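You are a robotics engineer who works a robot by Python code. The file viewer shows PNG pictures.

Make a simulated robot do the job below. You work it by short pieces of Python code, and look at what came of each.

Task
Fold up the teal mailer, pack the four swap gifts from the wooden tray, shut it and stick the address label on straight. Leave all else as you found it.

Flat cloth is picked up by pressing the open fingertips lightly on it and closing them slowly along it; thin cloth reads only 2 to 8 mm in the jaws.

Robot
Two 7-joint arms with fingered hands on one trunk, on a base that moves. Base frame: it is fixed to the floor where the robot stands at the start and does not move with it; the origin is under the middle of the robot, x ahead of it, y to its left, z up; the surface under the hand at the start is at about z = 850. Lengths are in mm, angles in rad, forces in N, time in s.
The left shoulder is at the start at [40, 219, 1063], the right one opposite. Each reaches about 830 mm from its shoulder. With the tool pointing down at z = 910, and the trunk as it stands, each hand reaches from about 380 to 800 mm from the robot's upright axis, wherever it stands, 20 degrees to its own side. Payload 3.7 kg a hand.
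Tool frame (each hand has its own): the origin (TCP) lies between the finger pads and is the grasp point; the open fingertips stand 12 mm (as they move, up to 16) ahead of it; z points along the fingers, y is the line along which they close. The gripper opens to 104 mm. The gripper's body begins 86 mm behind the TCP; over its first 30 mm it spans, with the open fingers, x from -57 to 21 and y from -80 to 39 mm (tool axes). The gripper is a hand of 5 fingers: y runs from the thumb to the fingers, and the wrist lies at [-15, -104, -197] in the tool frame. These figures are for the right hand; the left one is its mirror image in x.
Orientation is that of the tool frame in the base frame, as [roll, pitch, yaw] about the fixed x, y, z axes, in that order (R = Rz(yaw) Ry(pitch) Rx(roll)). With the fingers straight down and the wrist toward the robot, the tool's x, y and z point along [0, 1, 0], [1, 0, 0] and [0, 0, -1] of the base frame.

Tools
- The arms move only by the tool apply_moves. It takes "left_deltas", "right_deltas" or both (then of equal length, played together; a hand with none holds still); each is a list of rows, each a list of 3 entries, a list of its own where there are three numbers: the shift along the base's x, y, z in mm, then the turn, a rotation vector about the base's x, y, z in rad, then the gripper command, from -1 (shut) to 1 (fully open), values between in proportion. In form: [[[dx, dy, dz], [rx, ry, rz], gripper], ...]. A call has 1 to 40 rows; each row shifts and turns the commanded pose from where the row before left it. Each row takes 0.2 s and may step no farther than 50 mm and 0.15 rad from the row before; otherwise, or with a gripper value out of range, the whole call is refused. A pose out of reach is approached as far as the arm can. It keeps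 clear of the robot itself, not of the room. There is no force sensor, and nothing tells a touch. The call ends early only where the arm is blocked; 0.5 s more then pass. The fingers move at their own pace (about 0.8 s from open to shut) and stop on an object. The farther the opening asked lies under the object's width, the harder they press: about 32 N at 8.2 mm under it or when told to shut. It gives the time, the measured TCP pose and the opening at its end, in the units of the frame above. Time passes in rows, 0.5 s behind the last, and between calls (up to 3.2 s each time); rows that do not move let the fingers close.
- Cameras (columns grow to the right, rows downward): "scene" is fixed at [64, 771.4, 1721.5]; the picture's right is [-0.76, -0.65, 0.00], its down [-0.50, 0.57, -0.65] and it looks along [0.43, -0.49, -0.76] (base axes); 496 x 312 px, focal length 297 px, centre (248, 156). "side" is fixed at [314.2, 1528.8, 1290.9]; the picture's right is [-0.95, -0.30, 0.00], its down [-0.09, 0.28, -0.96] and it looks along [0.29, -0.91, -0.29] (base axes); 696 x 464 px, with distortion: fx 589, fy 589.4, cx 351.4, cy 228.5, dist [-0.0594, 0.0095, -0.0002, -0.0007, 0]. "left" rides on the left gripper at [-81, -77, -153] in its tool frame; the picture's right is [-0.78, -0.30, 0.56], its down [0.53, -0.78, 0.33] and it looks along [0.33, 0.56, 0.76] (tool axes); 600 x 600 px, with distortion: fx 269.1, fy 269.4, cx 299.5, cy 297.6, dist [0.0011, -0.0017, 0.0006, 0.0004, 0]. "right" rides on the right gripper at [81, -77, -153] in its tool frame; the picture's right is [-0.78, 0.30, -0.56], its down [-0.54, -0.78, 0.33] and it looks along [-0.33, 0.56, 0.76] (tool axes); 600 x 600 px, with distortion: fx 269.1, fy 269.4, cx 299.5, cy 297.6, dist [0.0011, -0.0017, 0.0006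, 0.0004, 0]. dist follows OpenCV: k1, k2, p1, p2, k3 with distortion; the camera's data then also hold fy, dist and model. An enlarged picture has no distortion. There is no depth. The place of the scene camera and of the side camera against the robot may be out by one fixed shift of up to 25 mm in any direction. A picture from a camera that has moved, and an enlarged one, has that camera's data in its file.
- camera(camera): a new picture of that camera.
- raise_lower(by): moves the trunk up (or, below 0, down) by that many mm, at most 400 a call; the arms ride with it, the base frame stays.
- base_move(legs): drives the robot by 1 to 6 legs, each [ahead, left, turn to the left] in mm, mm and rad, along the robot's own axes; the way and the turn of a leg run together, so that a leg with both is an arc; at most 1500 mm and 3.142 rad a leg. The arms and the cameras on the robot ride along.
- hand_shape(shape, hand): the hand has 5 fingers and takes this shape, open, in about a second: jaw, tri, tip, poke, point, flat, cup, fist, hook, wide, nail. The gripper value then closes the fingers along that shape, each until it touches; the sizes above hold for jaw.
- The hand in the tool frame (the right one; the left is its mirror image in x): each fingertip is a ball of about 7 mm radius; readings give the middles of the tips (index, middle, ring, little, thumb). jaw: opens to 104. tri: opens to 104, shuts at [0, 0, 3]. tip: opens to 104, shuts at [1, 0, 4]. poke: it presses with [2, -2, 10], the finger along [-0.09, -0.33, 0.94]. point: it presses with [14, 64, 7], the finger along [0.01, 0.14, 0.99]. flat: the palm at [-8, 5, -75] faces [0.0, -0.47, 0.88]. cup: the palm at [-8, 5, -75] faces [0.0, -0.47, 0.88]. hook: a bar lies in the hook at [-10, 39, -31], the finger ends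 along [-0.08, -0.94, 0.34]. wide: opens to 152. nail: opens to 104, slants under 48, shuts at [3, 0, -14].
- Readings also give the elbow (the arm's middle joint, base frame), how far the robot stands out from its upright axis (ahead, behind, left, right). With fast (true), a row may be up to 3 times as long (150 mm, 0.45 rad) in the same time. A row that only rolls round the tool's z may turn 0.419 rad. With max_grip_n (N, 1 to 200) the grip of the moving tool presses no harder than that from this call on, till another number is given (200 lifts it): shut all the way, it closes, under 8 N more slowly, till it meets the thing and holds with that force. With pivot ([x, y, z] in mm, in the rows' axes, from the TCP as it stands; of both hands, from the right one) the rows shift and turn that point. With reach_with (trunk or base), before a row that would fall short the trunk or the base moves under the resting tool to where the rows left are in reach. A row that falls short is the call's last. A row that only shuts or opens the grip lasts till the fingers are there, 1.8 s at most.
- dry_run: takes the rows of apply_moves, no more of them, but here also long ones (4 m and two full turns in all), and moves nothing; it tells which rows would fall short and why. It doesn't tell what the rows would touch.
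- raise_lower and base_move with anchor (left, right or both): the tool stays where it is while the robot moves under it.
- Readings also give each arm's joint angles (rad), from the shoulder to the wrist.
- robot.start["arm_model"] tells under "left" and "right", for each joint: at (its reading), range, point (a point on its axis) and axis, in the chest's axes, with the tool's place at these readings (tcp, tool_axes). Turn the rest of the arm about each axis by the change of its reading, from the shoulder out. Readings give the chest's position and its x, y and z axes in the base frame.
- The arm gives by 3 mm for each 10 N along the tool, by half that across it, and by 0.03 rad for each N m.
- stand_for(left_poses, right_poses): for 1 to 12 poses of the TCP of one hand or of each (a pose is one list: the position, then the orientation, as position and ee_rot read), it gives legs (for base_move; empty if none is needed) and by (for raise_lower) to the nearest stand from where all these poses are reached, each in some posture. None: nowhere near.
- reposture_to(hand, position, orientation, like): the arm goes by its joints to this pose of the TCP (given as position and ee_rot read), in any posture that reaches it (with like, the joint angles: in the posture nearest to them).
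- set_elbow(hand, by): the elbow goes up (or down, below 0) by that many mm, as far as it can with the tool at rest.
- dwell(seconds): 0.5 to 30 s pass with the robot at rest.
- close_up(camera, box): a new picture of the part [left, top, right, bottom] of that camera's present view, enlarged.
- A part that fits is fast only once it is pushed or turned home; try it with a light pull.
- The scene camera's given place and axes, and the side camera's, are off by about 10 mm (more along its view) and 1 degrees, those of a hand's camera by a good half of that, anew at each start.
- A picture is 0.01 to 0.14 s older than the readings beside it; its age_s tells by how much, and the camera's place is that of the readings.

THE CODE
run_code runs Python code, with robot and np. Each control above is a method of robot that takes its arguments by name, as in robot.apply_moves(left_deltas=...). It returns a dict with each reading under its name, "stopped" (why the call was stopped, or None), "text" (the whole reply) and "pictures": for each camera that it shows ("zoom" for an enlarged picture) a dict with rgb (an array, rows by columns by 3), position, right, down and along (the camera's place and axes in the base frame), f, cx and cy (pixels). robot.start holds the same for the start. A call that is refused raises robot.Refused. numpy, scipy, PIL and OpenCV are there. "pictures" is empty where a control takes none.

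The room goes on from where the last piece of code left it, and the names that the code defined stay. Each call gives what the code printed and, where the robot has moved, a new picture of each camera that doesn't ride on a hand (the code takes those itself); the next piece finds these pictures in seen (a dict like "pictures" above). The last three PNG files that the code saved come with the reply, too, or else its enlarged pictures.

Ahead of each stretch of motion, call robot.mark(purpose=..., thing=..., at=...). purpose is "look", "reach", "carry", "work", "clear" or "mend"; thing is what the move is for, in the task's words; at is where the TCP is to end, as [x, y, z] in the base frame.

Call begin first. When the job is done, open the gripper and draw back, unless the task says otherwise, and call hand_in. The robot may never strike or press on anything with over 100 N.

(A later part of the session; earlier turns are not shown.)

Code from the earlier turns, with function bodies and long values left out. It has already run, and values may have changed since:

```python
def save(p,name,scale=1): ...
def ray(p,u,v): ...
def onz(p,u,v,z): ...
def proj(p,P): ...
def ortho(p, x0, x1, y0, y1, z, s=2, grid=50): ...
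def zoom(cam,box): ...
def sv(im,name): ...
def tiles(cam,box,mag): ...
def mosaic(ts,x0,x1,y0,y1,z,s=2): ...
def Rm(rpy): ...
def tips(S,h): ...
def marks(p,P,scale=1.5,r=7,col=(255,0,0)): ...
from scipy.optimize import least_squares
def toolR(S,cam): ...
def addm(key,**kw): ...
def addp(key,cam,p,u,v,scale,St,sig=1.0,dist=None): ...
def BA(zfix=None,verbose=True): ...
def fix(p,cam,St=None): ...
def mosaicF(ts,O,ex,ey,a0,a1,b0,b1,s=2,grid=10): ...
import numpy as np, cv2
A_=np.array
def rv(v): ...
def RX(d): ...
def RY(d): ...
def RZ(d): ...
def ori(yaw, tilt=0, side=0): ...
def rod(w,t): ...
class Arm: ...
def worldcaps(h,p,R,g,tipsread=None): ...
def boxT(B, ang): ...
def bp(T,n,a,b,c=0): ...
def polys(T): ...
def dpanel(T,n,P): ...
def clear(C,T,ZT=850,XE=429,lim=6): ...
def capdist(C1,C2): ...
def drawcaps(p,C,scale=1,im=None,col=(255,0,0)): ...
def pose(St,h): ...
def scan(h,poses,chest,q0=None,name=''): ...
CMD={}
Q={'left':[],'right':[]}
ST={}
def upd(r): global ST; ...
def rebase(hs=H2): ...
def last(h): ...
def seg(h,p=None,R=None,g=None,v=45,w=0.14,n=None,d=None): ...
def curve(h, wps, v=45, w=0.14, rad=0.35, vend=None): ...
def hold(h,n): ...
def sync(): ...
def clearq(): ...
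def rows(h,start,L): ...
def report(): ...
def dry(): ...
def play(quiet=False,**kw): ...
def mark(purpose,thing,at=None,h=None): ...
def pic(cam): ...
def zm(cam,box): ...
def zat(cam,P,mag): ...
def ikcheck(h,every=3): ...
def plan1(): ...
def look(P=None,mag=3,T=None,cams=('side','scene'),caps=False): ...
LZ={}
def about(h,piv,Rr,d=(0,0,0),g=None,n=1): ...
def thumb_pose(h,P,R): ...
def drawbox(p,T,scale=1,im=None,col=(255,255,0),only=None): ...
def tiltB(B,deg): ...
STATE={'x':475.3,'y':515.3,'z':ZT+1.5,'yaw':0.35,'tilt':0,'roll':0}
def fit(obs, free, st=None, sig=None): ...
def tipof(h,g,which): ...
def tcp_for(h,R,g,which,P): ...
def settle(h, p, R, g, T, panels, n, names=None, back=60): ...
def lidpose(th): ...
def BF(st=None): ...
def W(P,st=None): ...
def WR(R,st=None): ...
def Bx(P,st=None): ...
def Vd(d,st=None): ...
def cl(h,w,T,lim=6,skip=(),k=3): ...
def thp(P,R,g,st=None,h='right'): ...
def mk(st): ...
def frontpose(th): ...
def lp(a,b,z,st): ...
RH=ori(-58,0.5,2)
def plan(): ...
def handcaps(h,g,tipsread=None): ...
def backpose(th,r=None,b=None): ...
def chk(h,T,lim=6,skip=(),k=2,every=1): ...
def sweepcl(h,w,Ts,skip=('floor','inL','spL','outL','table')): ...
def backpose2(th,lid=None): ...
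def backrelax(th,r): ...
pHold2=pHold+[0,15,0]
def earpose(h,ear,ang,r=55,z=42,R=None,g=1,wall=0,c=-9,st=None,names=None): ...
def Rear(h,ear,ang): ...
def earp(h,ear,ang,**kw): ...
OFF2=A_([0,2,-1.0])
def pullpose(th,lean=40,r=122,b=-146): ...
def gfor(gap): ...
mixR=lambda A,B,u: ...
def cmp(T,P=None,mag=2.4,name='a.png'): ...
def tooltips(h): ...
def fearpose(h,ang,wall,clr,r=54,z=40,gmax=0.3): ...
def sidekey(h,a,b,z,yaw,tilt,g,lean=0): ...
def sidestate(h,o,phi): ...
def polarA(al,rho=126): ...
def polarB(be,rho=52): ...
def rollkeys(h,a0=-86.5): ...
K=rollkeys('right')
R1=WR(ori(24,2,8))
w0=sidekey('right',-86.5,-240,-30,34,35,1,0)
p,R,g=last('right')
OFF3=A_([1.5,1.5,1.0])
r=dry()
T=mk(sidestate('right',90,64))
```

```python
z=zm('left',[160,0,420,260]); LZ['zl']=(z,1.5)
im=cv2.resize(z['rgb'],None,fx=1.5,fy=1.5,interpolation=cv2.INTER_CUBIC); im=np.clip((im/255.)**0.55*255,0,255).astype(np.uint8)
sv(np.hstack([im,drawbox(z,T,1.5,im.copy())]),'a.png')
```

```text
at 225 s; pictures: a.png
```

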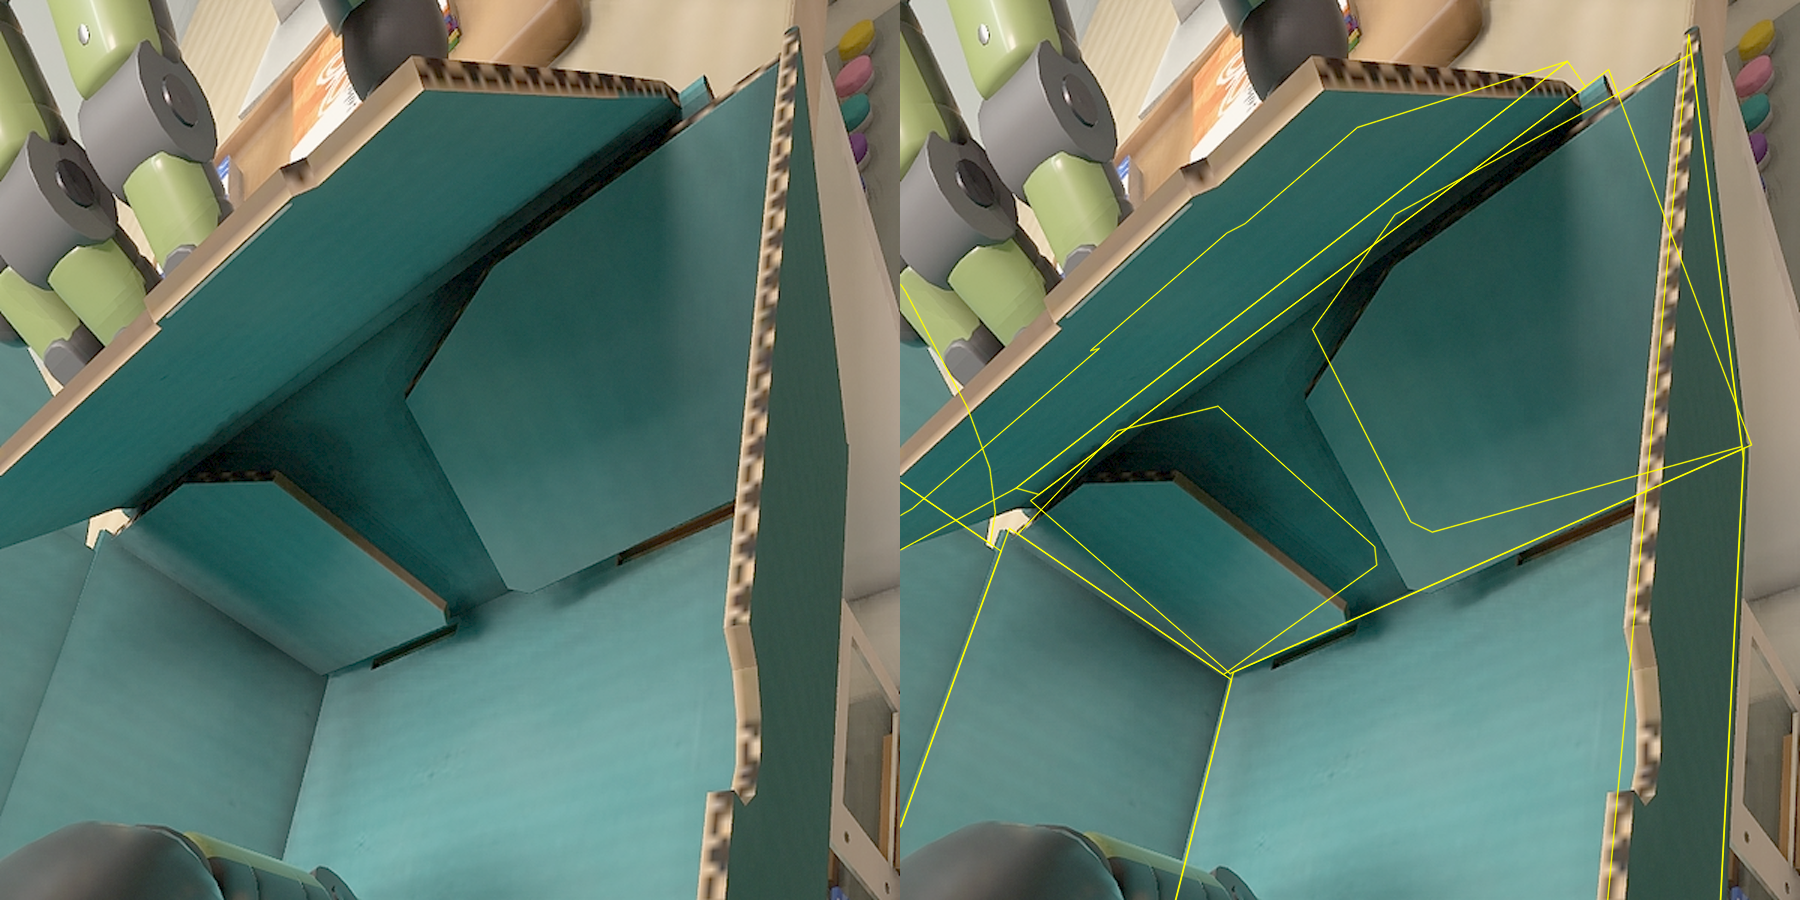

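```python
obs=[('zl',408,398,'feR',-138.5,-200),('zl',492,266,'feR',-151,-175),('zl',506,587,'feR',-89,-200),('zl',530,593,'feR',-84.5,-196),('zl',792,32,'front',-156.4,-122.6,0),
('zl',275,474,'beR',138.5,-200,0),('zl',185,481,'beR',151,-175),('zl',446,608,'beR',89,-200,0),('zl',102,530,'back',156.4,-122.6,1.5),
('zl',420,73,'inR',-76,-280.6,0),('zl',709,87,'outR',-83,-200.8,0),('zl',678,106,'inR',-79,-207.6,1.5),
('scene',1085-900,211,'inR',76,-280.6,0),('scene',1332-900,392,'inR',-76,-280.6,0)]
st=fit(obs,['front','feR','back','beR','outR','spR','inR'],dict(STATE,feR=105,beR=110,outR=92,spR=30,inR=30))
Tt=mk(st); sv(drawbox(z,Tt,1.5,im.copy()),'a.png')
```

```text
{'front': 78.7, 'feR': 105.5, 'back': 78.4, 'beR': 104.9, 'outR': 92.3, 'spR': 53.9, 'inR': 0.2} res [0.4 0.5 0.6 0.2 0.1 0.2 0.6 0.6 1.3 0.5 0.8 0.8 0.8 1.4]
at 225 s; pictures: a.png
```

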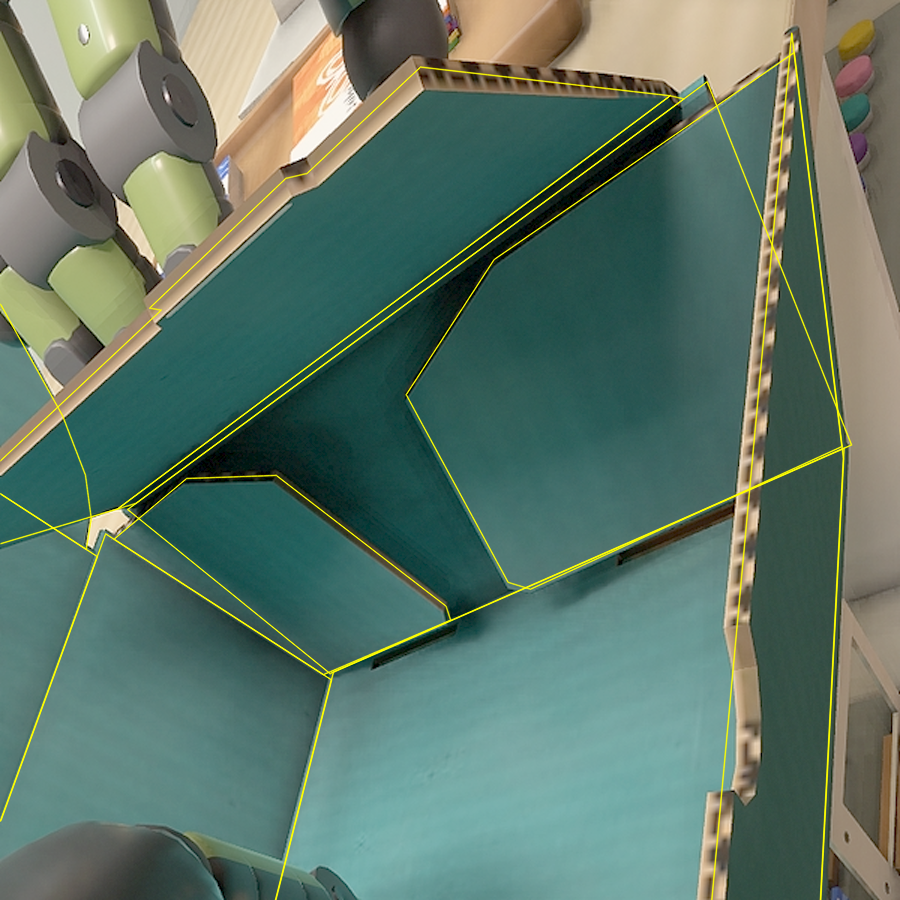

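```python
STATE.update(front=79,back=78.4,feR=105,beR=105)
clearq()
for be,tilt,gap in [(62,41,87),(76,36,84),(90,30,81),(104,24,75)]:
    b,z=polarB(be,54); w=sidekey('right',-20,b,z,90,tilt,gfor(gap)); Q['right'].append((w[0]+[0,1.5,0],w[1],w[2]))
mark('work','mailer, right side wall',h='right')
play()
T=mk(sidestate('right',90,120))
print([Bx(t).round(0) for t in tips(ST,'right')],tooltips('right'))
def bright(z,s,g=0.55):
    im=cv2.resize(z['rgb'],None,fx=s,fy=s,interpolation=cv2.INTER_CUBIC); return np.clip((im/255.)**g*255,0,255).astype(np.uint8)
z=zm('left',[160,0,420,260]); LZ['zl']=(z,1.3); z2=zm('right',[130,230,450,550]); LZ['zr']=(z2,1.3)
sv(np.hstack([bright(z,1.3),bright(z2,1.3)]),'a.png')
cmp(None,W([-20,-110,60]),4,'b.png')
```

```text
l at [469.6 542.4 862.3] off [ 1.6 -2.5 12.1] [-0.4 -1.1  0.4] w 91.9 q [ 1.23  0.61 -1.15  1.9   1.21 -1.2   0.17] elb [293.9, 895.3, 979.1]
r at [475.9 388.1 914.7] off [ 1.1 -4.2 14.3] [ 2.3 -0.8 -0.2] w 63.2 q [ 1.1   0.85 -0.93  1.6  -0.98  1.18  2.12] elb [250.2, 60.7, 971.2]
t 226.1 stopped None chest [-0.6, 502.7, 1062.0]
[array([-18., -71.,  80.]), array([ -3., -69.,  81.]), array([ 13., -74.,  82.]), array([ 29., -77.,  94.]), array([ -13., -139.,   46.])] [[5.0, 40.0, 3.0], [-10.0, 41.0, 3.0], [-26.0, 38.0, -0.0], [-42.0, 40.0, -11.0], [-0.0, -36.0, 3.0]]
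at 227 s; pictures: scene, side, a.png, b.png
```

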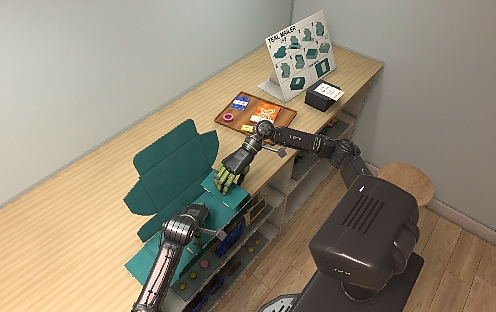

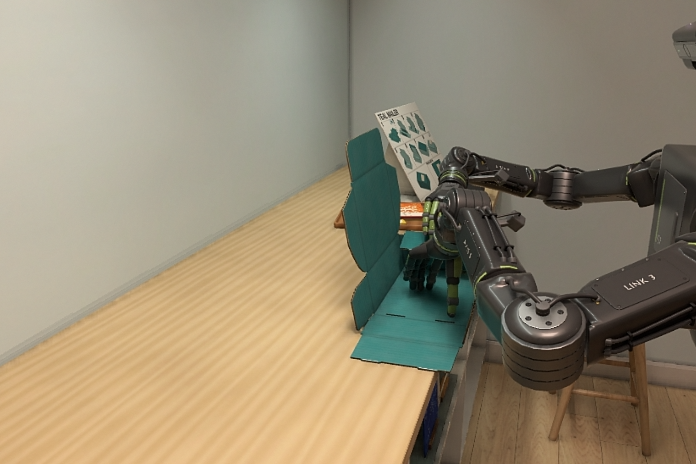

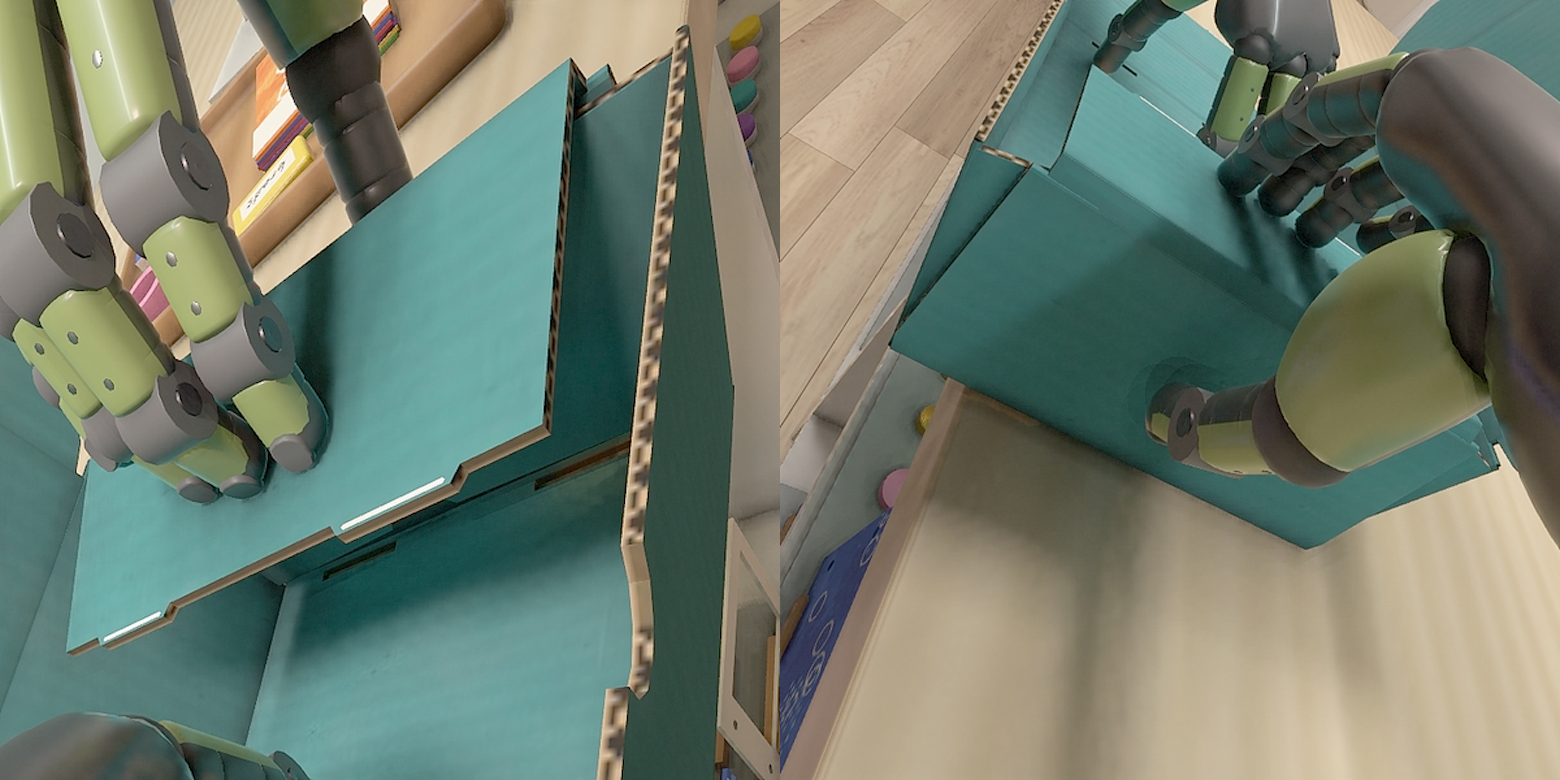

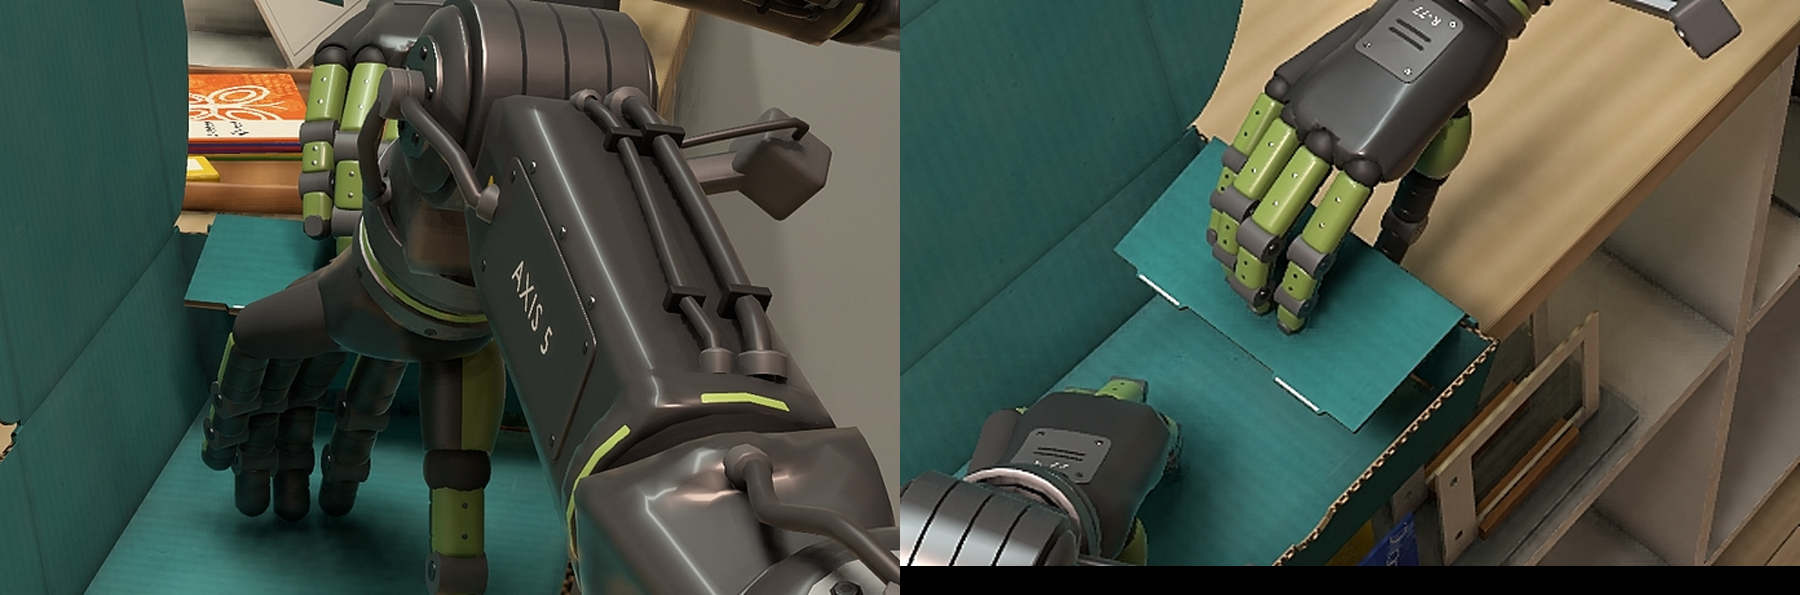

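```python
obs=[('zl',548,428,'inR',-76,-280.6,0),('zl',68,652,'inR',76,-280.6,0),('zl',571,59,'inR',-79,-207.6,-1.5),('zl',610,72,'outR',-83,-200.8,0),('zl',683,30,'front',-156.4,-122.6,0),
('zr',1084-780,64,'inR',-76,-280.6,-1.5),('zr',1062-780,152,'inR',-79,-207.6,-1.5),('zr',1030-780,166,'outR',-83,-200.8,-1.5),('zr',890-780,345,'outR',-83,-125.7,-1.5),('zr',1308-780,548,'outR',83,-125.7,-1.5),('zr',979-780,141,'front',-156.4,-122.6,0),
('scene',1115-900,248,'inR',76,-280.6,-1.5),('scene',1356-900,430,'inR',-76,-280.6,-1.5),('scene',1190-900,130,'back',156.4,-122.6,0),('scene',1497-900,341,'front',-156.4,-122.6,0),('side',178,230,'back',156.4,-122.6,1.5)]
st=fit(obs,['x','y','yaw','front','back','outR','spR','inR'],dict(STATE,outR=91,spR=20,inR=80),sig=dict(x=3,y=3,yaw=1))
Tt=mk(st)
sv(np.hstack([drawbox(LZ['zl'][0],Tt,1.3,bright(LZ['zl'][0],1.3)),drawbox(LZ['zr'][0],Tt,1.3,bright(LZ['zr'][0],1.3))]),'a.png')
cmp(Tt,W([60,0,140]),2,'b.png')
print(Bx(bp(Tt,'feR',-151,-175)),Bx(bp(Tt,'beR',151,-175)),Bx(bp(Tt,'inR',0,-207.6)))
```

```text
{'x': 487.7, 'y': 496.2, 'yaw': 0.8, 'front': 78.7, 'back': 78.7, 'outR': 90.7, 'spR': 31.5, 'inR': 68.1} res [0.6 1.4 1.1 0.9 0.9 2.  1.1 1.2 1.5 0.5 1.3 0.9 0.3 1.4 0.4 0.5]
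[ -44.96 -109.36   79.64] [  45.75 -108.7    79.65] [   0.47 -121.21   82.35]
at 229 s; pictures: a.png, b.png
```

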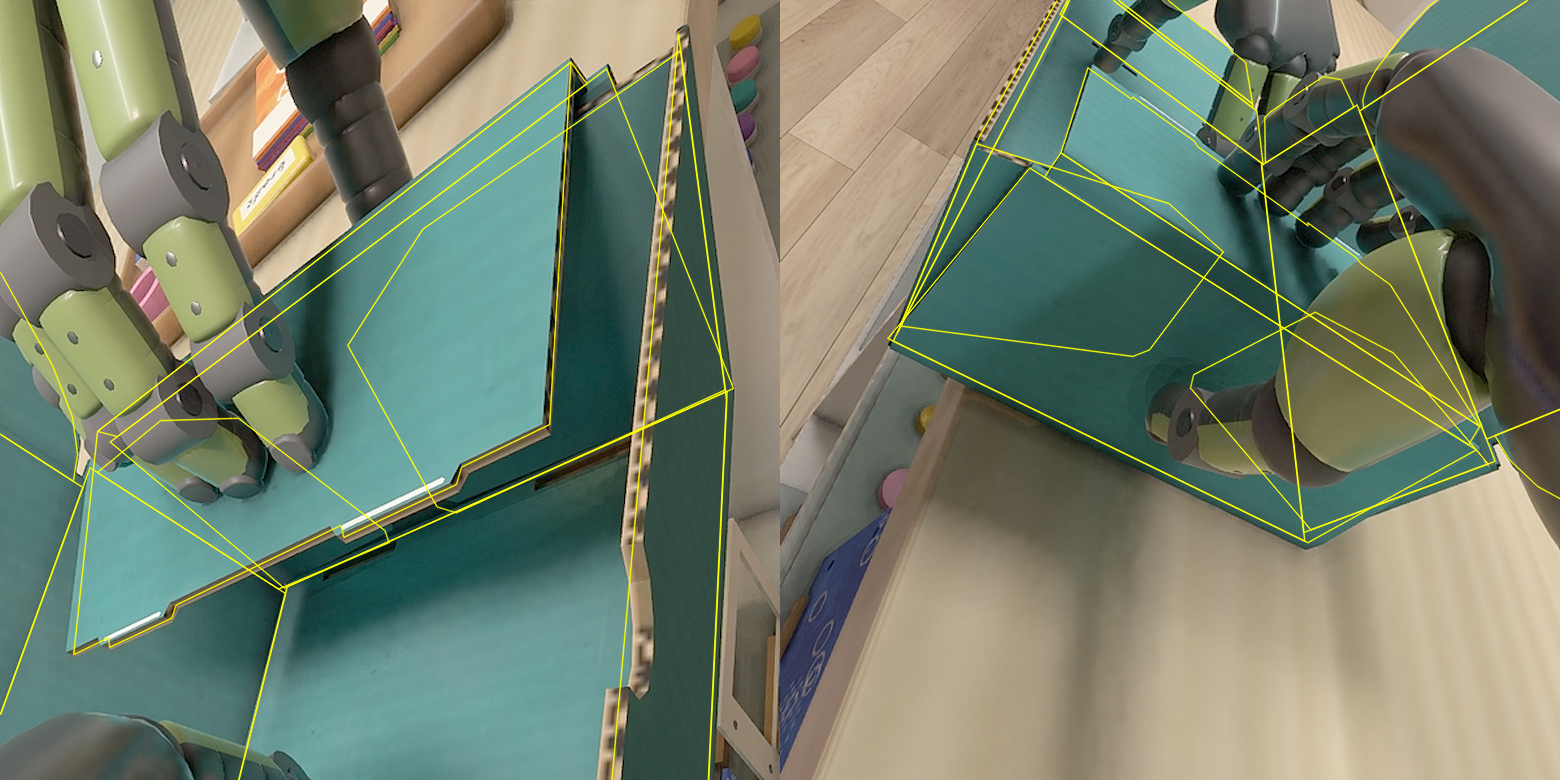

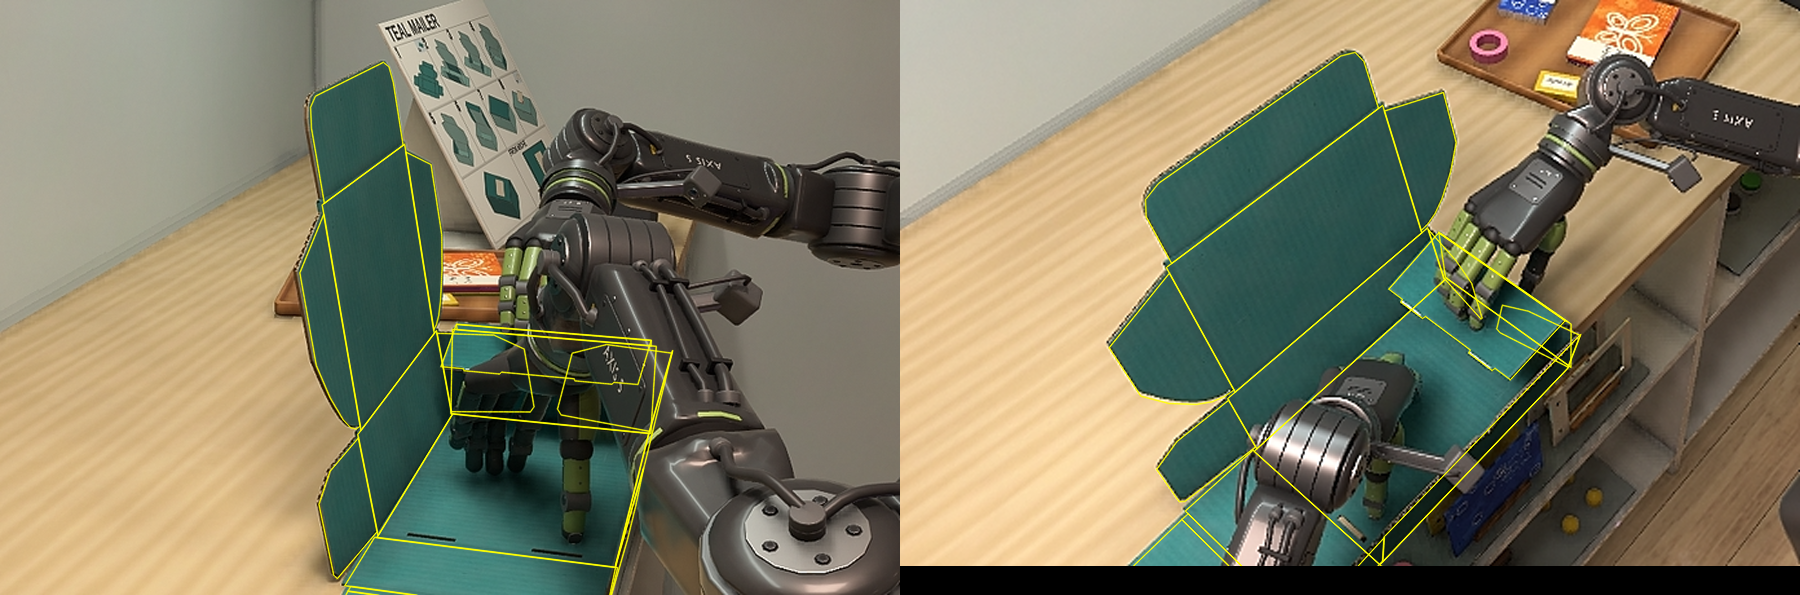

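```python
STATE.update(x=487.7,y=496.2,yaw=0.7,front=78.7,back=78.7,outR=90.7,spR=30,inR=70,lid=1,flR=1)
# left hand: index on inner wall, thumb at the front wall
def leftroll(be,wall,clr,zt,rho=54,a=-25,yaw=-20,lean=10):
    b,z=polarB(be,rho); Pi=A_([a,b,z]); at=-81.4-zt/np.tan(np.radians(wall))-(9+clr)/np.sin(np.radians(wall))
    def f(x):
        R=WR(ori(yaw,x[0],-lean)); p=tcp_for('left',R,x[1],'index',W(Pi)); t=Bx(p+R@tipof('left',x[1],'thumb')); return [t[0]-at,t[2]-zt]
    x=least_squares(f,[5,0.2],bounds=([-40,-1],[40,1])).x
    R=WR(ori(yaw,x[0],-lean)); return tcp_for('left',R,x[1],'index',W(Pi)),R,float(x[1])
print('lean check',(ori(0,0,-10)@A_([15,-104,-197])).round(0))
for be,wall,clr,zt,ph in [(85,78.7,12,58,100),(85,78.7,0,58,100),(100,88,0,56,116),(120,88,0,52,136),(140,88,0,48,156),(155,88,0,45,171),(166,88,0,44,180)]:
    w=leftroll(be,wall,clr,zt); Tt=mk(dict(STATE,front=wall,back=88,spR=ph/2,inR=ph/2,feR=90,beR=90) if be>90 else STATE)
    print(be,w[0].round(0),round(w[2],2),[Bx(w[0]+w[1]@tipof('left',w[2],n)).round(0).tolist() for n in ['index','ring','thumb']],cl('left',w,Tt,10,k=5),(w[0]+w[1]@A_([15,-104,-197])).round(0))
wL=leftroll(80,78.7,12,58)
for da in [25,35,45]:
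    b,z=polarB(88,54); w=sidekey('right',-20+da,b,z,90,27,gfor(78))
    print(da,capdist(worldcaps('right',*w),worldcaps('left',*wL)),cl('right',w,mk(STATE),25,skip=('inR','outR','spR'),k=2))
```

```text
lean check [-104.   49.  191.]
85 [419. 450. 921.] 0.65 [[-25.0, -69.0, 81.0], [-12.0, -37.0, 78.0], [-114.0, -29.0, 58.0]] [(-1.7, 'middle', 'inR'), (-0.9, 'index', 'inR'), (6.9, 'ring', 'inR')] [ 299.  544. 1084.]
85 [425. 448. 921.] 0.4 [[-25.0, -69.0, 81.0], [-12.0, -37.0, 78.0], [-102.0, -34.0, 58.0]] [(-1.5, 'middle', 'inR'), (-0.9, 'index', 'inR'), (0.3, 'thumb', 'front'), (5.2, 'thumbD', 'front'), (6.9, 'ring', 'inR')] [ 300.  543. 1079.]
100 [431. 445. 913.] 0.16 [[-25.0, -69.0, 67.0], [-12.0, -38.0, 64.0], [-92.0, -38.0, 56.0]] [(0.1, 'thumb', 'front'), (1.3, 'index', 'inR'), (5.2, 'middle', 'inR'), (7.3, 'thumbD', 'front')] [ 324.  534. 1088.]
120 [431. 439. 902.] 0.14 [[-25.0, -76.0, 49.0], [-13.0, -44.0, 47.0], [-92.0, -45.0, 52.0]] [(0.1, 'thumb', 'front'), (1.6, 'index', 'inR'), (3.2, 'thumbD', 'front')] [ 357.  517. 1098.]
140 [432. 426. 893.] 0.16 [[-25.0, -88.0, 35.0], [-13.0, -56.0, 32.0], [-92.0, -57.0, 48.0]] [(-1.4, 'thumbD', 'front'), (0.1, 'thumb', 'front'), (1.9, 'index', 'inR'), (7.5, 'indexD', 'inR')] [ 384.  495. 1100.]
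155 [432. 414. 888.] 0.18 [[-25.0, -99.0, 27.0], [-13.0, -68.0, 24.0], [-92.0, -69.0, 45.0]] [(-4.2, 'thumbD', 'front'), (0.1, 'thumb', 'front'), (2.1, 'index', 'inR'), (3.3, 'indexD', 'inR'), (7.7, 'indexP', 'inR')] [ 396.  479. 1098.]
166 [432. 405. 886.] 0.19 [[-25.0, -109.0, 24.0], [-13.0, -78.0, 21.0], [-92.0, -78.0, 44.0]] [(-5.6, 'thumbD', 'front'), (-1.0, 'indexD', 'inR'), (-1.0, 'indexP', 'inR'), (-0.0, 'index', 'inR'), (0.1, 'thumb', 'front')] [ 402.  467. 1098.]
25 (np.float64(12.7), 'index', 'middle') []
35 (np.float64(21.6), 'index', 'middle') [(23.6, 'thumb', 'beR')]
45 (np.float64(30.9), 'index', 'middle') [(15.3, 'littleM', 'flR'), (16.6, 'little', 'lid')]
at 229 s; pictures: none, as the robot has not moved
```

```python
def capd(C,T,names,panels):
    return min(dpanel(T,k,a+(b-a)*np.linspace(0,1,10)[:,None]).min()-r for nm,a,b,r in C if nm in names for k in panels)
def Rfrom(az,el,roll):
    # flange axis direction (az,el) and roll about it
    Rb=ori(az,0,0); ax=Rb@A_([0,0.6,0.8]); cur=np.degrees(np.arcsin(ax[2])); Rb=ori(az,el-cur,0); ax=Rb@A_([0,0.6,0.8])
    return WR(rv(ax*np.radians(roll))@Rb)
Tp=mk(dict(STATE,back=89,front=88,lid=5,flR=5,outR=90,spR=45,inR=65,feR=95,beR=95))
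FN=['index','indexD','indexP','middle','middleD','middleP','ring','ringD','ringP','little','littleD','littleP']
BODY=['indexM','middleM','ringM','littleM','thumbD','thumbB','heel','flange','wrist','cam']
res=[]
n=Tp['flR'][0][:,2]; o=bp(Tp,'flR',220,-150,0)
for az in [55,65,75,85]:
  for el in [-30,-20,-10]:
    for roll in [-85,-75,-65,-55,-45,45,55,65,75,85]:
      R=Rfrom(az,el,roll); L=R[:,1]
      if L[0]<0.3: continue
      for zt in [45,58]:
        p=tcp_for('right',R,1,'thumb',W([0,-134.7,zt]))
        p,s=settle('right',p,R,1,Tp,['flR','lid'],A_([-1.,0,0]),FN,110)
        C=worldcaps('right',p,R,1); ti=Bx(p+R@tipof('right',1,'index')); th=Bx(p+R@tipof('right',1,'thumb'))
        dB=capd(C,Tp,BODY,['flR','lid','back']); dO=capd(C,Tp,BODY,['outR','spR','inR']); wr=p+R@A_([-15,-104,-197])
        if capd(C,Tp,FN,['flR','lid'])<1: res.append((az,el,roll,zt,ti.round(0).tolist(),th.round(0).tolist(),round(dB),round(dO),wr.round(0).tolist(),cl('right',(p,R,1),Tp,1.5,k=2)))
for r_ in res:
    if r_[6]>4 and r_[7]>2 and r_[5][0]<50: print(r_)
```

```text
(55, -20, 65, 58, [101.0, -114.0, 76.0], [-14.0, -135.0, 58.0], 10, 15, [448.0, 177.0, 992.0], [(-0.2, 'thumb', 'outR'), (0.0, 'indexP', 'flR')])
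(55, -10, 55, 45, [108.0, -111.0, 90.0], [2.0, -135.0, 45.0], 9, 16, [455.0, 172.0, 962.0], [(-0.0, 'indexP', 'flR'), (0.0, 'thumb', 'outR')])
(55, -10, 65, 45, [96.0, -118.0, 77.0], [-16.0, -134.0, 45.0], 26, 16, [439.0, 167.0, 948.0], [(-0.2, 'thumb', 'outR'), (0.0, 'indexD', 'flR')])
(55, -10, 65, 58, [101.0, -118.0, 90.0], [-11.0, -135.0, 58.0], 19, 16, [444.0, 167.0, 961.0], [(-0.1, 'thumb', 'outR'), (0.0, 'indexP', 'flR')])
(55, -10, 75, 58, [90.0, -123.0, 75.0], [-26.0, -134.0, 58.0], 37, 17, [430.0, 163.0, 947.0], [(-1.6, 'index', 'outR'), (-1.5, 'index', 'back')])
(65, -20, 75, 58, [90.0, -102.0, 62.0], [-24.0, -134.0, 58.0], 13, 15, [472.0, 170.0, 978.0], [(-4.4, 'indexD', 'back'), (-3.9, 'indexD', 'outR')])
(65, -10, 65, 45, [98.0, -98.0, 77.0], [-10.0, -135.0, 45.0], 12, 16, [480.0, 164.0, 948.0], [(-0.1, 'thumb', 'outR'), (0.0, 'indexP', 'flR')])
(65, -10, 65, 58, [99.0, -98.0, 90.0], [-9.0, -135.0, 58.0], 6, 16, [481.0, 164.0, 961.0], [(-0.1, 'thumb', 'outR'), (0.0, 'indexP', 'flR')])
(65, -10, 75, 58, [94.0, -103.0, 75.0], [-19.0, -134.0, 58.0], 20, 16, [473.0, 161.0, 947.0], [(-0.2, 'thumb', 'outR'), (0.0, 'indexD', 'flR')])
(75, -10, 75, 45, [89.0, -84.0, 62.0], [-17.0, -134.0, 45.0], 16, 15, [509.0, 164.0, 934.0], [(-2.6, 'index', 'back'), (-2.2, 'indexD', 'back')])
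(75, -10, 75, 58, [92.0, -84.0, 75.0], [-14.0, -135.0, 58.0], 10, 15, [512.0, 164.0, 947.0], [(-0.2, 'thumb', 'outR'), (-0.1, 'index', 'back')])
(85, -10, 65, 45, [92.0, -64.0, 77.0], [3.0, -135.0, 45.0], 9, 12, [560.0, 176.0, 948.0], [(0.0, 'index', 'back'), (0.0, 'index', 'lid')])
(85, -10, 65, 58, [91.0, -64.0, 90.0], [2.0, -135.0, 58.0], 6, 12, [559.0, 176.0, 961.0], [(0.0, 'index', 'lid'), (0.0, 'thumb', 'outR')])
(85, -10, 75, 45, [84.0, -67.0, 62.0], [-12.0, -135.0, 45.0], 9, 13, [548.0, 174.0, 934.0], [(-7.5, 'index', 'back'), (-4.4, 'indexD', 'back')])
(85, -10, 75, 58, [92.0, -67.0, 75.0], [-4.0, -135.0, 58.0], 13, 13, [556.0, 174.0, 947.0], [(-0.1, 'index', 'back'), (0.0, 'index', 'lid')])
(85, -10, 85, 58, [80.0, -70.0, 60.0], [-19.0, -134.0, 58.0], 13, 13, [541.0, 171.0, 932.0], [(-7.5, 'index', 'back'), (-7.5, 'middle', 'back')])
at 229 s; pictures: none, as the robot has not moved
```

```python
RC=Rfrom(68,-12,66)
def cornerpose(th,gapw=0):
    Tp=mk(dict(STATE,back=th,lid=0,flR=0,outR=90))
    p=tcp_for('right',RC,1,'thumb',W([0,-134.7-gapw,52])); p,s=settle('right',p,RC,1,Tp,['flR','lid','back'],A_([-1.,0,0]),FN,110)
    return p,RC,1.0,Tp
for th in [72,78.7,84,89]:
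    p,R,g,Tp=cornerpose(th); print(th,p.round(0),[Bx(p+R@tipof('right',1,n)).round(0).tolist() for n in ['index','middle','ring','little','thumb']],cl('right',(p,R,1),Tp,12,k=7))
T=mk(STATE)
clearq()
# A: unload and slide back
b,z=polarB(86,54); wA=sidekey('right',-20,b,z,90,26,gfor(77)); wA2=sidekey('right',16,b,z,90,26,gfor(77))
print(wA[0],last('right')[0],pose(ST,'right')[0])
pC,_,_,_=cornerpose(72,1)
CMDsave=dict(CMD); CMD['right']=wA2
p,R,g=wA2
curve('right',[(p+[0,-8,22],R,0.6),(p+[4,-62,26],mixR(R,RC,0.25),1),(pC+[-8,-85,8],mixR(R,RC,0.85),1),(pC+[0,-50,0],RC,1),(pC,RC,1)],v=38,w=0.145,vend=20)
chk('right',T,16,k=3)
wL=leftroll(88,78.7,10,58)
print([round(capdist(worldcaps('right',*w),worldcaps('left',*wL))[0]) for w in Q['right']])
qC=list(Q['right']); CMD.update(CMDsave)
clearq(); seg('right',*wA,n=2); seg('right',*wA2,n=2); Q['right']+=qC
r=dry(); ikcheck('right',2)
```

```text
72 [574. 380. 914.] [[137.0, -93.0, 80.0], [142.0, -98.0, 64.0], [149.0, -106.0, 51.0], [155.0, -129.0, 45.0], [30.0, -135.0, 52.0]] [(-0.0, 'indexP', 'flR'), (0.4, 'thumb', 'outR'), (1.3, 'indexM', 'flR'), (9.9, 'indexD', 'flR')]
78.7 [559. 380. 914.] [[122.0, -93.0, 80.0], [127.0, -97.0, 64.0], [134.0, -106.0, 51.0], [140.0, -129.0, 45.0], [15.0, -135.0, 52.0]] [(0.1, 'indexP', 'flR'), (0.2, 'thumb', 'outR'), (3.1, 'indexM', 'flR'), (7.6, 'indexD', 'flR'), (11.1, 'indexD', 'lid')]
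84 [549. 380. 914.] [[111.0, -93.0, 80.0], [116.0, -97.0, 64.0], [123.0, -106.0, 51.0], [130.0, -129.0, 45.0], [4.0, -135.0, 52.0]] [(0.0, 'indexP', 'flR'), (0.1, 'thumb', 'outR'), (3.9, 'indexM', 'flR'), (6.2, 'indexD', 'flR'), (9.1, 'indexD', 'lid'), (11.1, 'index', 'lid'), (11.9, 'index', 'flR')]
89 [539. 380. 914.] [[102.0, -92.0, 80.0], [107.0, -97.0, 64.0], [114.0, -106.0, 51.0], [120.0, -129.0, 45.0], [-5.0, -135.0, 52.0]] [(-0.1, 'thumb', 'outR'), (0.0, 'indexP', 'flR'), (4.3, 'indexM', 'flR'), (5.2, 'indexD', 'flR'), (7.5, 'indexD', 'lid'), (9.3, 'index', 'lid'), (10.2, 'index', 'flR')]
[474.98 391.69 915.53] [474.84 392.27 900.39] [475.9 388.1 914.7]
0 [512. 374. 938.] 0.68 zmin 906 []
1 [513. 352. 940.] 0.84 zmin 904 [(15.9, 'littleM', 'flR')]
2 [517. 335. 940.] 0.95 zmin 902 [(8.3, 'littleD', 'flR'), (8.6, 'little', 'flR'), (8.7, 'littleP', 'flR')]
3 [524. 325. 938.] 0.99 zmin 900 [(-4.9, 'littleD', 'flR'), (-4.7, 'little', 'flR'), (-0.5, 'littleP', 'flR')]
4 [532. 318. 935.] 1.0 zmin 897 [(-7.0, 'ringD', 'flR'), (-6.0, 'ring', 'flR'), (-5.0, 'ringP', 'flR')]
5 [541. 312. 931.] 1.0 zmin 896 [(-6.4, 'middleD', 'flR'), (-5.2, 'middle', 'flR'), (0.3, 'middleP', 'flR')]
6 [549. 306. 928.] 1.0 zmin 895 [(-3.4, 'index', 'flR'), (-2.0, 'indexD', 'flR'), (2.2, 'middle', 'flR')]
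7 [558. 300. 925.] 1.0 zmin 895 [(3.2, 'index', 'flR'), (7.8, 'indexD', 'flR')]
8 [566. 300. 921.] 1.0 zmin 895 []
9 [571. 320. 916.] 1.0 zmin 892 []
10 [574. 354. 914.] 1.0 zmin 887 []
11 [574. 379. 914.] 1.0 zmin 887 [(2.0, 'thumb', 'outR'), (10.7, 'indexM', 'flR'), (14.1, 'indexP', 'flR')]
[32, 50, 68, 85, 102, 118, 134, 150, 148, 126, 95, 76]
16 rows: every row is in reach
right fingertips at the last pose, as now bent (base frame): [[605.0, 394.0, 925.0], [611.0, 389.0, 910.0], [617.0, 381.0, 897.0], [626.0, 366.0, 888.0], [538.0, 367.0, 905.0]]
0 [475. 392. 908.] [ 1.12  0.84 -0.98  1.59 -0.98  1.18  2.12] err 0 0.00 elb [251.  60. 976.] wr [ 492.  214. 1043.]
2 [493. 392. 916.] [ 1.18  0.81 -1.02  1.49 -0.93  1.19  2.07] err 0 0.00 elb [262.  68. 985.] wr [ 510.  212. 1047.]
4 [512. 374. 938.] [ 1.27  0.8  -1.06  1.38 -0.86  1.25  2.08] err 0 0.00 elb [ 269.   70. 1002.] wr [ 529.  191. 1065.]
6 [517. 335. 940.] [ 1.26  0.87 -1.11  1.29 -0.71  1.25  2.17] err 0 0.00 elb [ 253.   54. 1005.] wr [ 531.  139. 1047.]
8 [532. 318. 935.] [ 1.28  0.89 -1.2   1.2  -0.57  1.21  2.28] err 0 0.00 elb [ 250.   50. 1007.] wr [ 537.  112. 1022.]
10 [549. 306. 928.] [ 1.3   0.9  -1.32  1.12 -0.42  1.15  2.4 ] err 0 0.00 elb [ 250.   49. 1011.] wr [540.  93. 997.]
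12 [566. 300. 921.] [ 1.35  0.91 -1.49  1.1  -0.25  1.05  2.52] err 0 0.00 elb [ 249.   47. 1018.] wr [537.  85. 975.]
14 [574. 354. 914.] [ 1.44  0.88 -1.71  1.24 -0.05  0.8   2.58] err 0 0.00 elb [ 259.   54. 1032.] wr [530. 140. 960.]
15 [574. 379. 914.] [ 1.49  0.84 -1.79  1.28  0.02  0.73  2.54] err 0 0.00 elb [ 267.   61. 1040.] wr [530. 164. 960.]
at 231 s; pictures: scene, side
```

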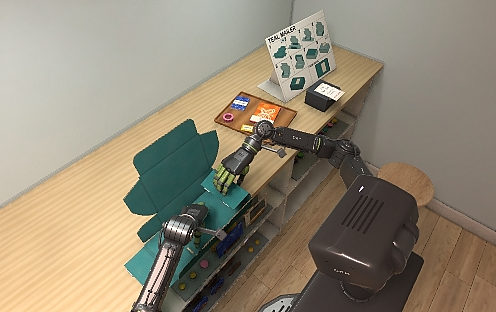

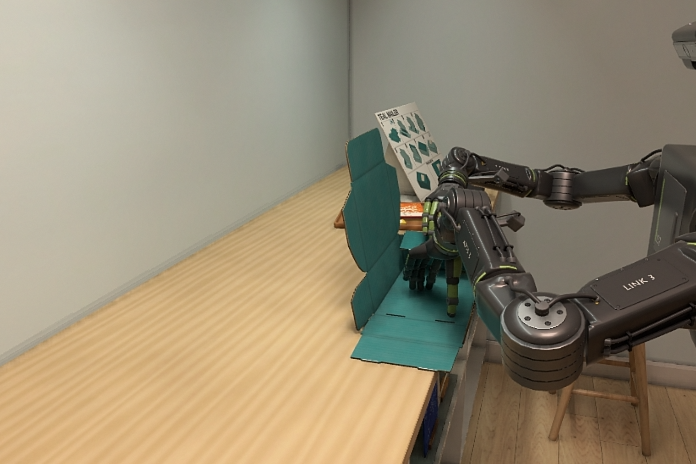

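```python
RC=Rfrom(75,-12,71)
def cornerpose(th,gapw=0,zt=52):
    Tp=mk(dict(STATE,back=th,lid=0,flR=0,outR=90))
    p=tcp_for('right',RC,1,'thumb',W([0,-134.7-gapw,zt])); p,s=settle('right',p,RC,1,Tp,['flR','lid','back'],A_([-1.,0,0]),FN,110)
    return p,RC,1.0,Tp
for th in [70,78.7,84,89]:
    p,R,g,Tp=cornerpose(th); print(th,p.round(0),[Bx(p+R@tipof('right',1,n)).round(0).tolist() for n in ['index','middle','ring','little','thumb']],cl('right',(p,R,1),Tp,12,k=7),(p+R@A_([-15,-104,-197])).round(0))
T=mk(STATE)
b,z=polarB(93,54); wA=sidekey('right',-20,b,z,90,26,gfor(77)); wA2=sidekey('right',14,b,z,90,26,gfor(77))
pC,_,_,_=cornerpose(70,2)
clearq(); CMD['right']=wA2
p,R,g=wA2
curve('right',[(p+[0,-6,24],R,0.6),(p+[0,-66,24],mixR(R,RC,0.12),1),(p+[10,-112,4],mixR(R,RC,0.45),1),(pC+[-6,-105,2],mixR(R,RC,0.95),1),(pC+[0,-60,0],RC,1),(pC,RC,1)],v=42,w=0.145,vend=20)
chk('right',T,18,k=3)
qC=list(Q['right']); CMD.update(CMDsave)
clearq(); seg('right',*wA,n=2); seg('right',*wA2,n=2); Q['right']+=qC
r=dry(); ikcheck('right',3)
```

```text
70 [567. 385. 910.] [[129.0, -83.0, 73.0], [133.0, -86.0, 56.0], [140.0, -94.0, 42.0], [148.0, -116.0, 35.0], [25.0, -135.0, 52.0]] [(-1.6, 'indexM', 'flR'), (-0.0, 'indexP', 'flR'), (0.3, 'thumb', 'outR'), (6.8, 'indexD', 'flR'), (7.8, 'indexD', 'lid'), (9.6, 'indexP', 'lid'), (10.4, 'index', 'lid')] [551. 167. 953.]
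78.7 [550. 385. 910.] [[111.0, -82.0, 73.0], [116.0, -86.0, 56.0], [122.0, -94.0, 42.0], [130.0, -116.0, 35.0], [8.0, -135.0, 52.0]] [(0.0, 'indexP', 'flR'), (0.1, 'thumb', 'outR'), (1.4, 'indexM', 'flR'), (4.5, 'indexD', 'flR'), (5.0, 'indexD', 'lid'), (6.5, 'index', 'back'), (6.5, 'index', 'lid')] [534. 167. 953.]
84 [541. 385. 910.] [[102.0, -82.0, 73.0], [106.0, -86.0, 56.0], [113.0, -94.0, 42.0], [121.0, -115.0, 35.0], [-2.0, -135.0, 52.0]] [(0.0, 'indexP', 'flR'), (-0.0, 'thumb', 'outR'), (2.7, 'indexM', 'flR'), (3.5, 'indexD', 'flR'), (3.7, 'indexD', 'lid'), (4.1, 'index', 'back'), (4.3, 'index', 'lid')] [524. 167. 953.]
89 [532. 385. 910.] [[94.0, -82.0, 73.0], [98.0, -86.0, 56.0], [105.0, -94.0, 42.0], [113.0, -115.0, 35.0], [-10.0, -135.0, 52.0]] [(-0.1, 'thumb', 'outR'), (0.0, 'indexP', 'flR'), (2.0, 'index', 'back'), (2.3, 'indexD', 'lid'), (2.5, 'indexD', 'back'), (2.6, 'index', 'lid'), (2.6, 'indexD', 'flR')] [516. 167. 953.]
0 [509. 368. 933.] 0.72 zmin 900 []
1 [509. 331. 932.] 0.95 zmin 895 [(14.0, 'middle', 'inR'), (15.1, 'ring', 'inR'), (15.4, 'middle', 'spR')]
2 [512. 312. 927.] 1.0 zmin 889 [(11.5, 'littleD', 'flR'), (12.0, 'little', 'flR'), (12.6, 'middle', 'spR')]
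3 [515. 297. 920.] 1.0 zmin 883 [(13.4, 'little', 'flR'), (17.4, 'littleD', 'flR'), (17.5, 'ringD', 'flR')]
4 [519. 286. 915.] 1.0 zmin 879 []
5 [526. 281. 913.] 1.0 zmin 879 []
6 [534. 280. 913.] 1.0 zmin 881 []
7 [543. 279. 912.] 1.0 zmin 884 []
8 [551. 279. 912.] 1.0 zmin 888 []
9 [560. 285. 912.] 1.0 zmin 884 []
10 [566. 320. 910.] 1.0 zmin 878 []
11 [567. 358. 910.] 1.0 zmin 877 []
12 [567. 383. 910.] 1.0 zmin 877 [(2.9, 'thumb', 'outR'), (13.3, 'indexM', 'flR'), (17.1, 'indexP', 'flR')]
17 rows: every row is in reach
right fingertips at the last pose, as now bent (base frame): [[597.0, 402.0, 919.0], [602.0, 398.0, 904.0], [608.0, 390.0, 890.0], [618.0, 377.0, 880.0], [532.0, 367.0, 904.0]]
0 [475. 392. 905.] [ 1.12  0.84 -0.98  1.59 -0.98  1.17  2.12] err 0 0.00 elb [250.  61. 974.] wr [ 492.  214. 1039.]
3 [509. 392. 909.] [ 1.2   0.77 -1.05  1.41 -0.92  1.21  2.03] err 0 0.00 elb [271.  78. 986.] wr [ 526.  212. 1040.]
6 [512. 312. 927.] [ 1.25  0.89 -1.11  1.24 -0.7   1.34  2.1 ] err 0 0.00 elb [ 250.   51. 1003.] wr [ 534.  118. 1037.]
9 [526. 281. 913.] [ 1.27  0.89 -1.25  1.06 -0.5   1.34  2.28] err 0 0.00 elb [ 249.   50. 1004.] wr [542.  73. 995.]
12 [551. 279. 912.] [ 1.33  0.86 -1.47  0.94 -0.27  1.27  2.51] err 0 0.00 elb [ 259.   57. 1012.] wr [548.  62. 967.]
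15 [567. 358. 910.] [ 1.46  0.8  -1.76  1.11 -0.02  0.97  2.61] err 0 0.00 elb [ 276.   71. 1032.] wr [550. 139. 953.]
16 [567. 383. 910.] [ 1.5   0.77 -1.83  1.15  0.05  0.91  2.58] err 0 0.00 elb [ 283.   79. 1039.] wr [550. 164. 953.]
at 234 s; pictures: scene, side
```

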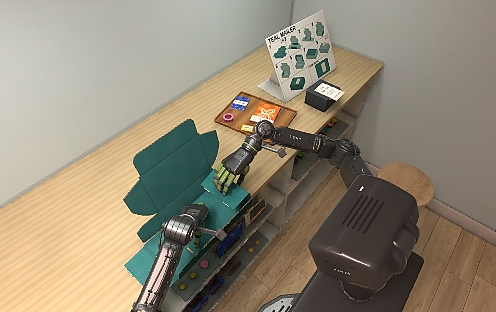

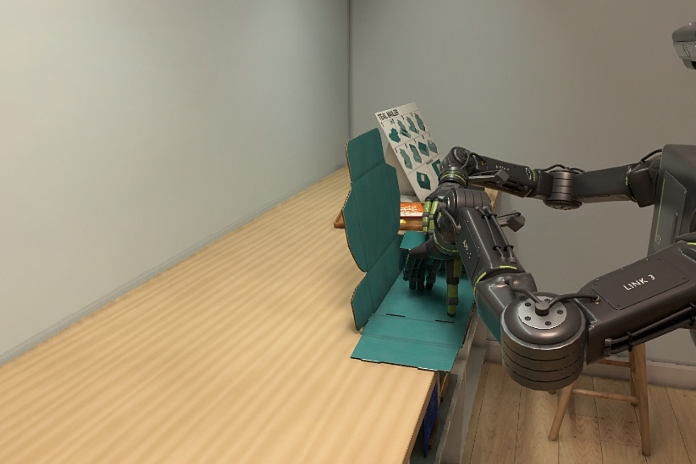

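```python
def leftroll(be,wall,clr,zt,rho=54,a=-32,yaw=-20,lean=10):
    b,z=polarB(be,rho); Pi=A_([a,b,z]); Tw=mk(dict(STATE,front=wall)); n=Tw['front'][0][:,2]; o=bp(Tw,'front',-120,0,0)
    def f(x):
        R=WR(ori(yaw,x[0],-lean)); p=tcp_for('left',R,x[1],'index',W(Pi)); C=worldcaps('left',p,R,x[1]); t=[c for c in C if c[0]=='thumb'][0][1]
        P=np.vstack([np.c_[a_+(b_-a_)*np.linspace(0,1,12)[:,None],np.full(12,r_)] for nm,a_,b_,r_ in C if nm in('thumb','thumbD')]); P=P[P[:,2]<851+78]
        d=(-(P[:,:3]-o)@n-P[:,3]-1.5).min() if len(P) else 0
        return [d-clr,Bx(t)[2]-zt]
    x=least_squares(f,[5,0.2],bounds=([-40,-1],[40,1])).x
    R=WR(ori(yaw,x[0],-lean)); return tcp_for('left',R,x[1],'index',W(Pi)),R,float(x[1])
b,z=polarB(91,54); wA=sidekey('right',-20,b,z,90,26,gfor(77)); wA2=sidekey('right',8,b,z,90,26,gfor(77))
wL=leftroll(84,78.7,9,58)
T=mk(STATE); clearq()
seg('left',pHold2+[0,0,14],RH,1,n=1)
curve('left',[(pHold2+[-2,12,75],RH,0.9),(wL[0]+[8,45,58],mixR(RH,wL[1],0.7),0.6),(wL[0]+[0,0,28],wL[1],wL[2]),(wL[0]+[0,0,4],wL[1],wL[2])],v=38,w=0.145,vend=14)
chk('left',T,14,skip=('table',),k=3)
print([capdist(worldcaps('left',*w),worldcaps('right',*wA2)) for w in Q['left']][-5:])
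qB=list(Q['left']); r=dry()
```

```text
0 [468. 545. 876.] 1.0 zmin 866 [(13.1, 'middle', 'floor'), (13.5, 'index', 'floor'), (13.7, 'thumb', 'floor')]
1 [467. 552. 911.] 0.94 zmin 901 []
2 [460. 547. 943.] 0.86 zmin 931 []
3 [449. 530. 955.] 0.77 zmin 940 []
4 [438. 512. 967.] 0.69 zmin 949 []
5 [428. 494. 975.] 0.61 zmin 955 []
6 [421. 468. 963.] 0.51 zmin 942 []
7 [418. 448. 943.] 0.45 zmin 922 [(6.8, 'thumb', 'front')]
8 [418. 448. 925.] 0.45 zmin 904 [(3.3, 'middle', 'inR'), (3.9, 'index', 'inR'), (8.2, 'thumb', 'front')]
[(np.float64(48.3), 'index', 'indexD'), (np.float64(45.3), 'index', 'indexP'), (np.float64(31.5), 'index', 'indexP'), (np.float64(23.2), 'middle', 'indexD'), (np.float64(22.1), 'middle', 'index')]
9 rows: every row is in reach
left fingertips at the last pose, as now bent (base frame): [[469.0, 422.0, 941.0], [476.0, 437.0, 936.0], [481.0, 452.0, 937.0], [481.0, 472.0, 952.0], [364.0, 464.0, 910.0]]
at 236 s; pictures: scene, side
```

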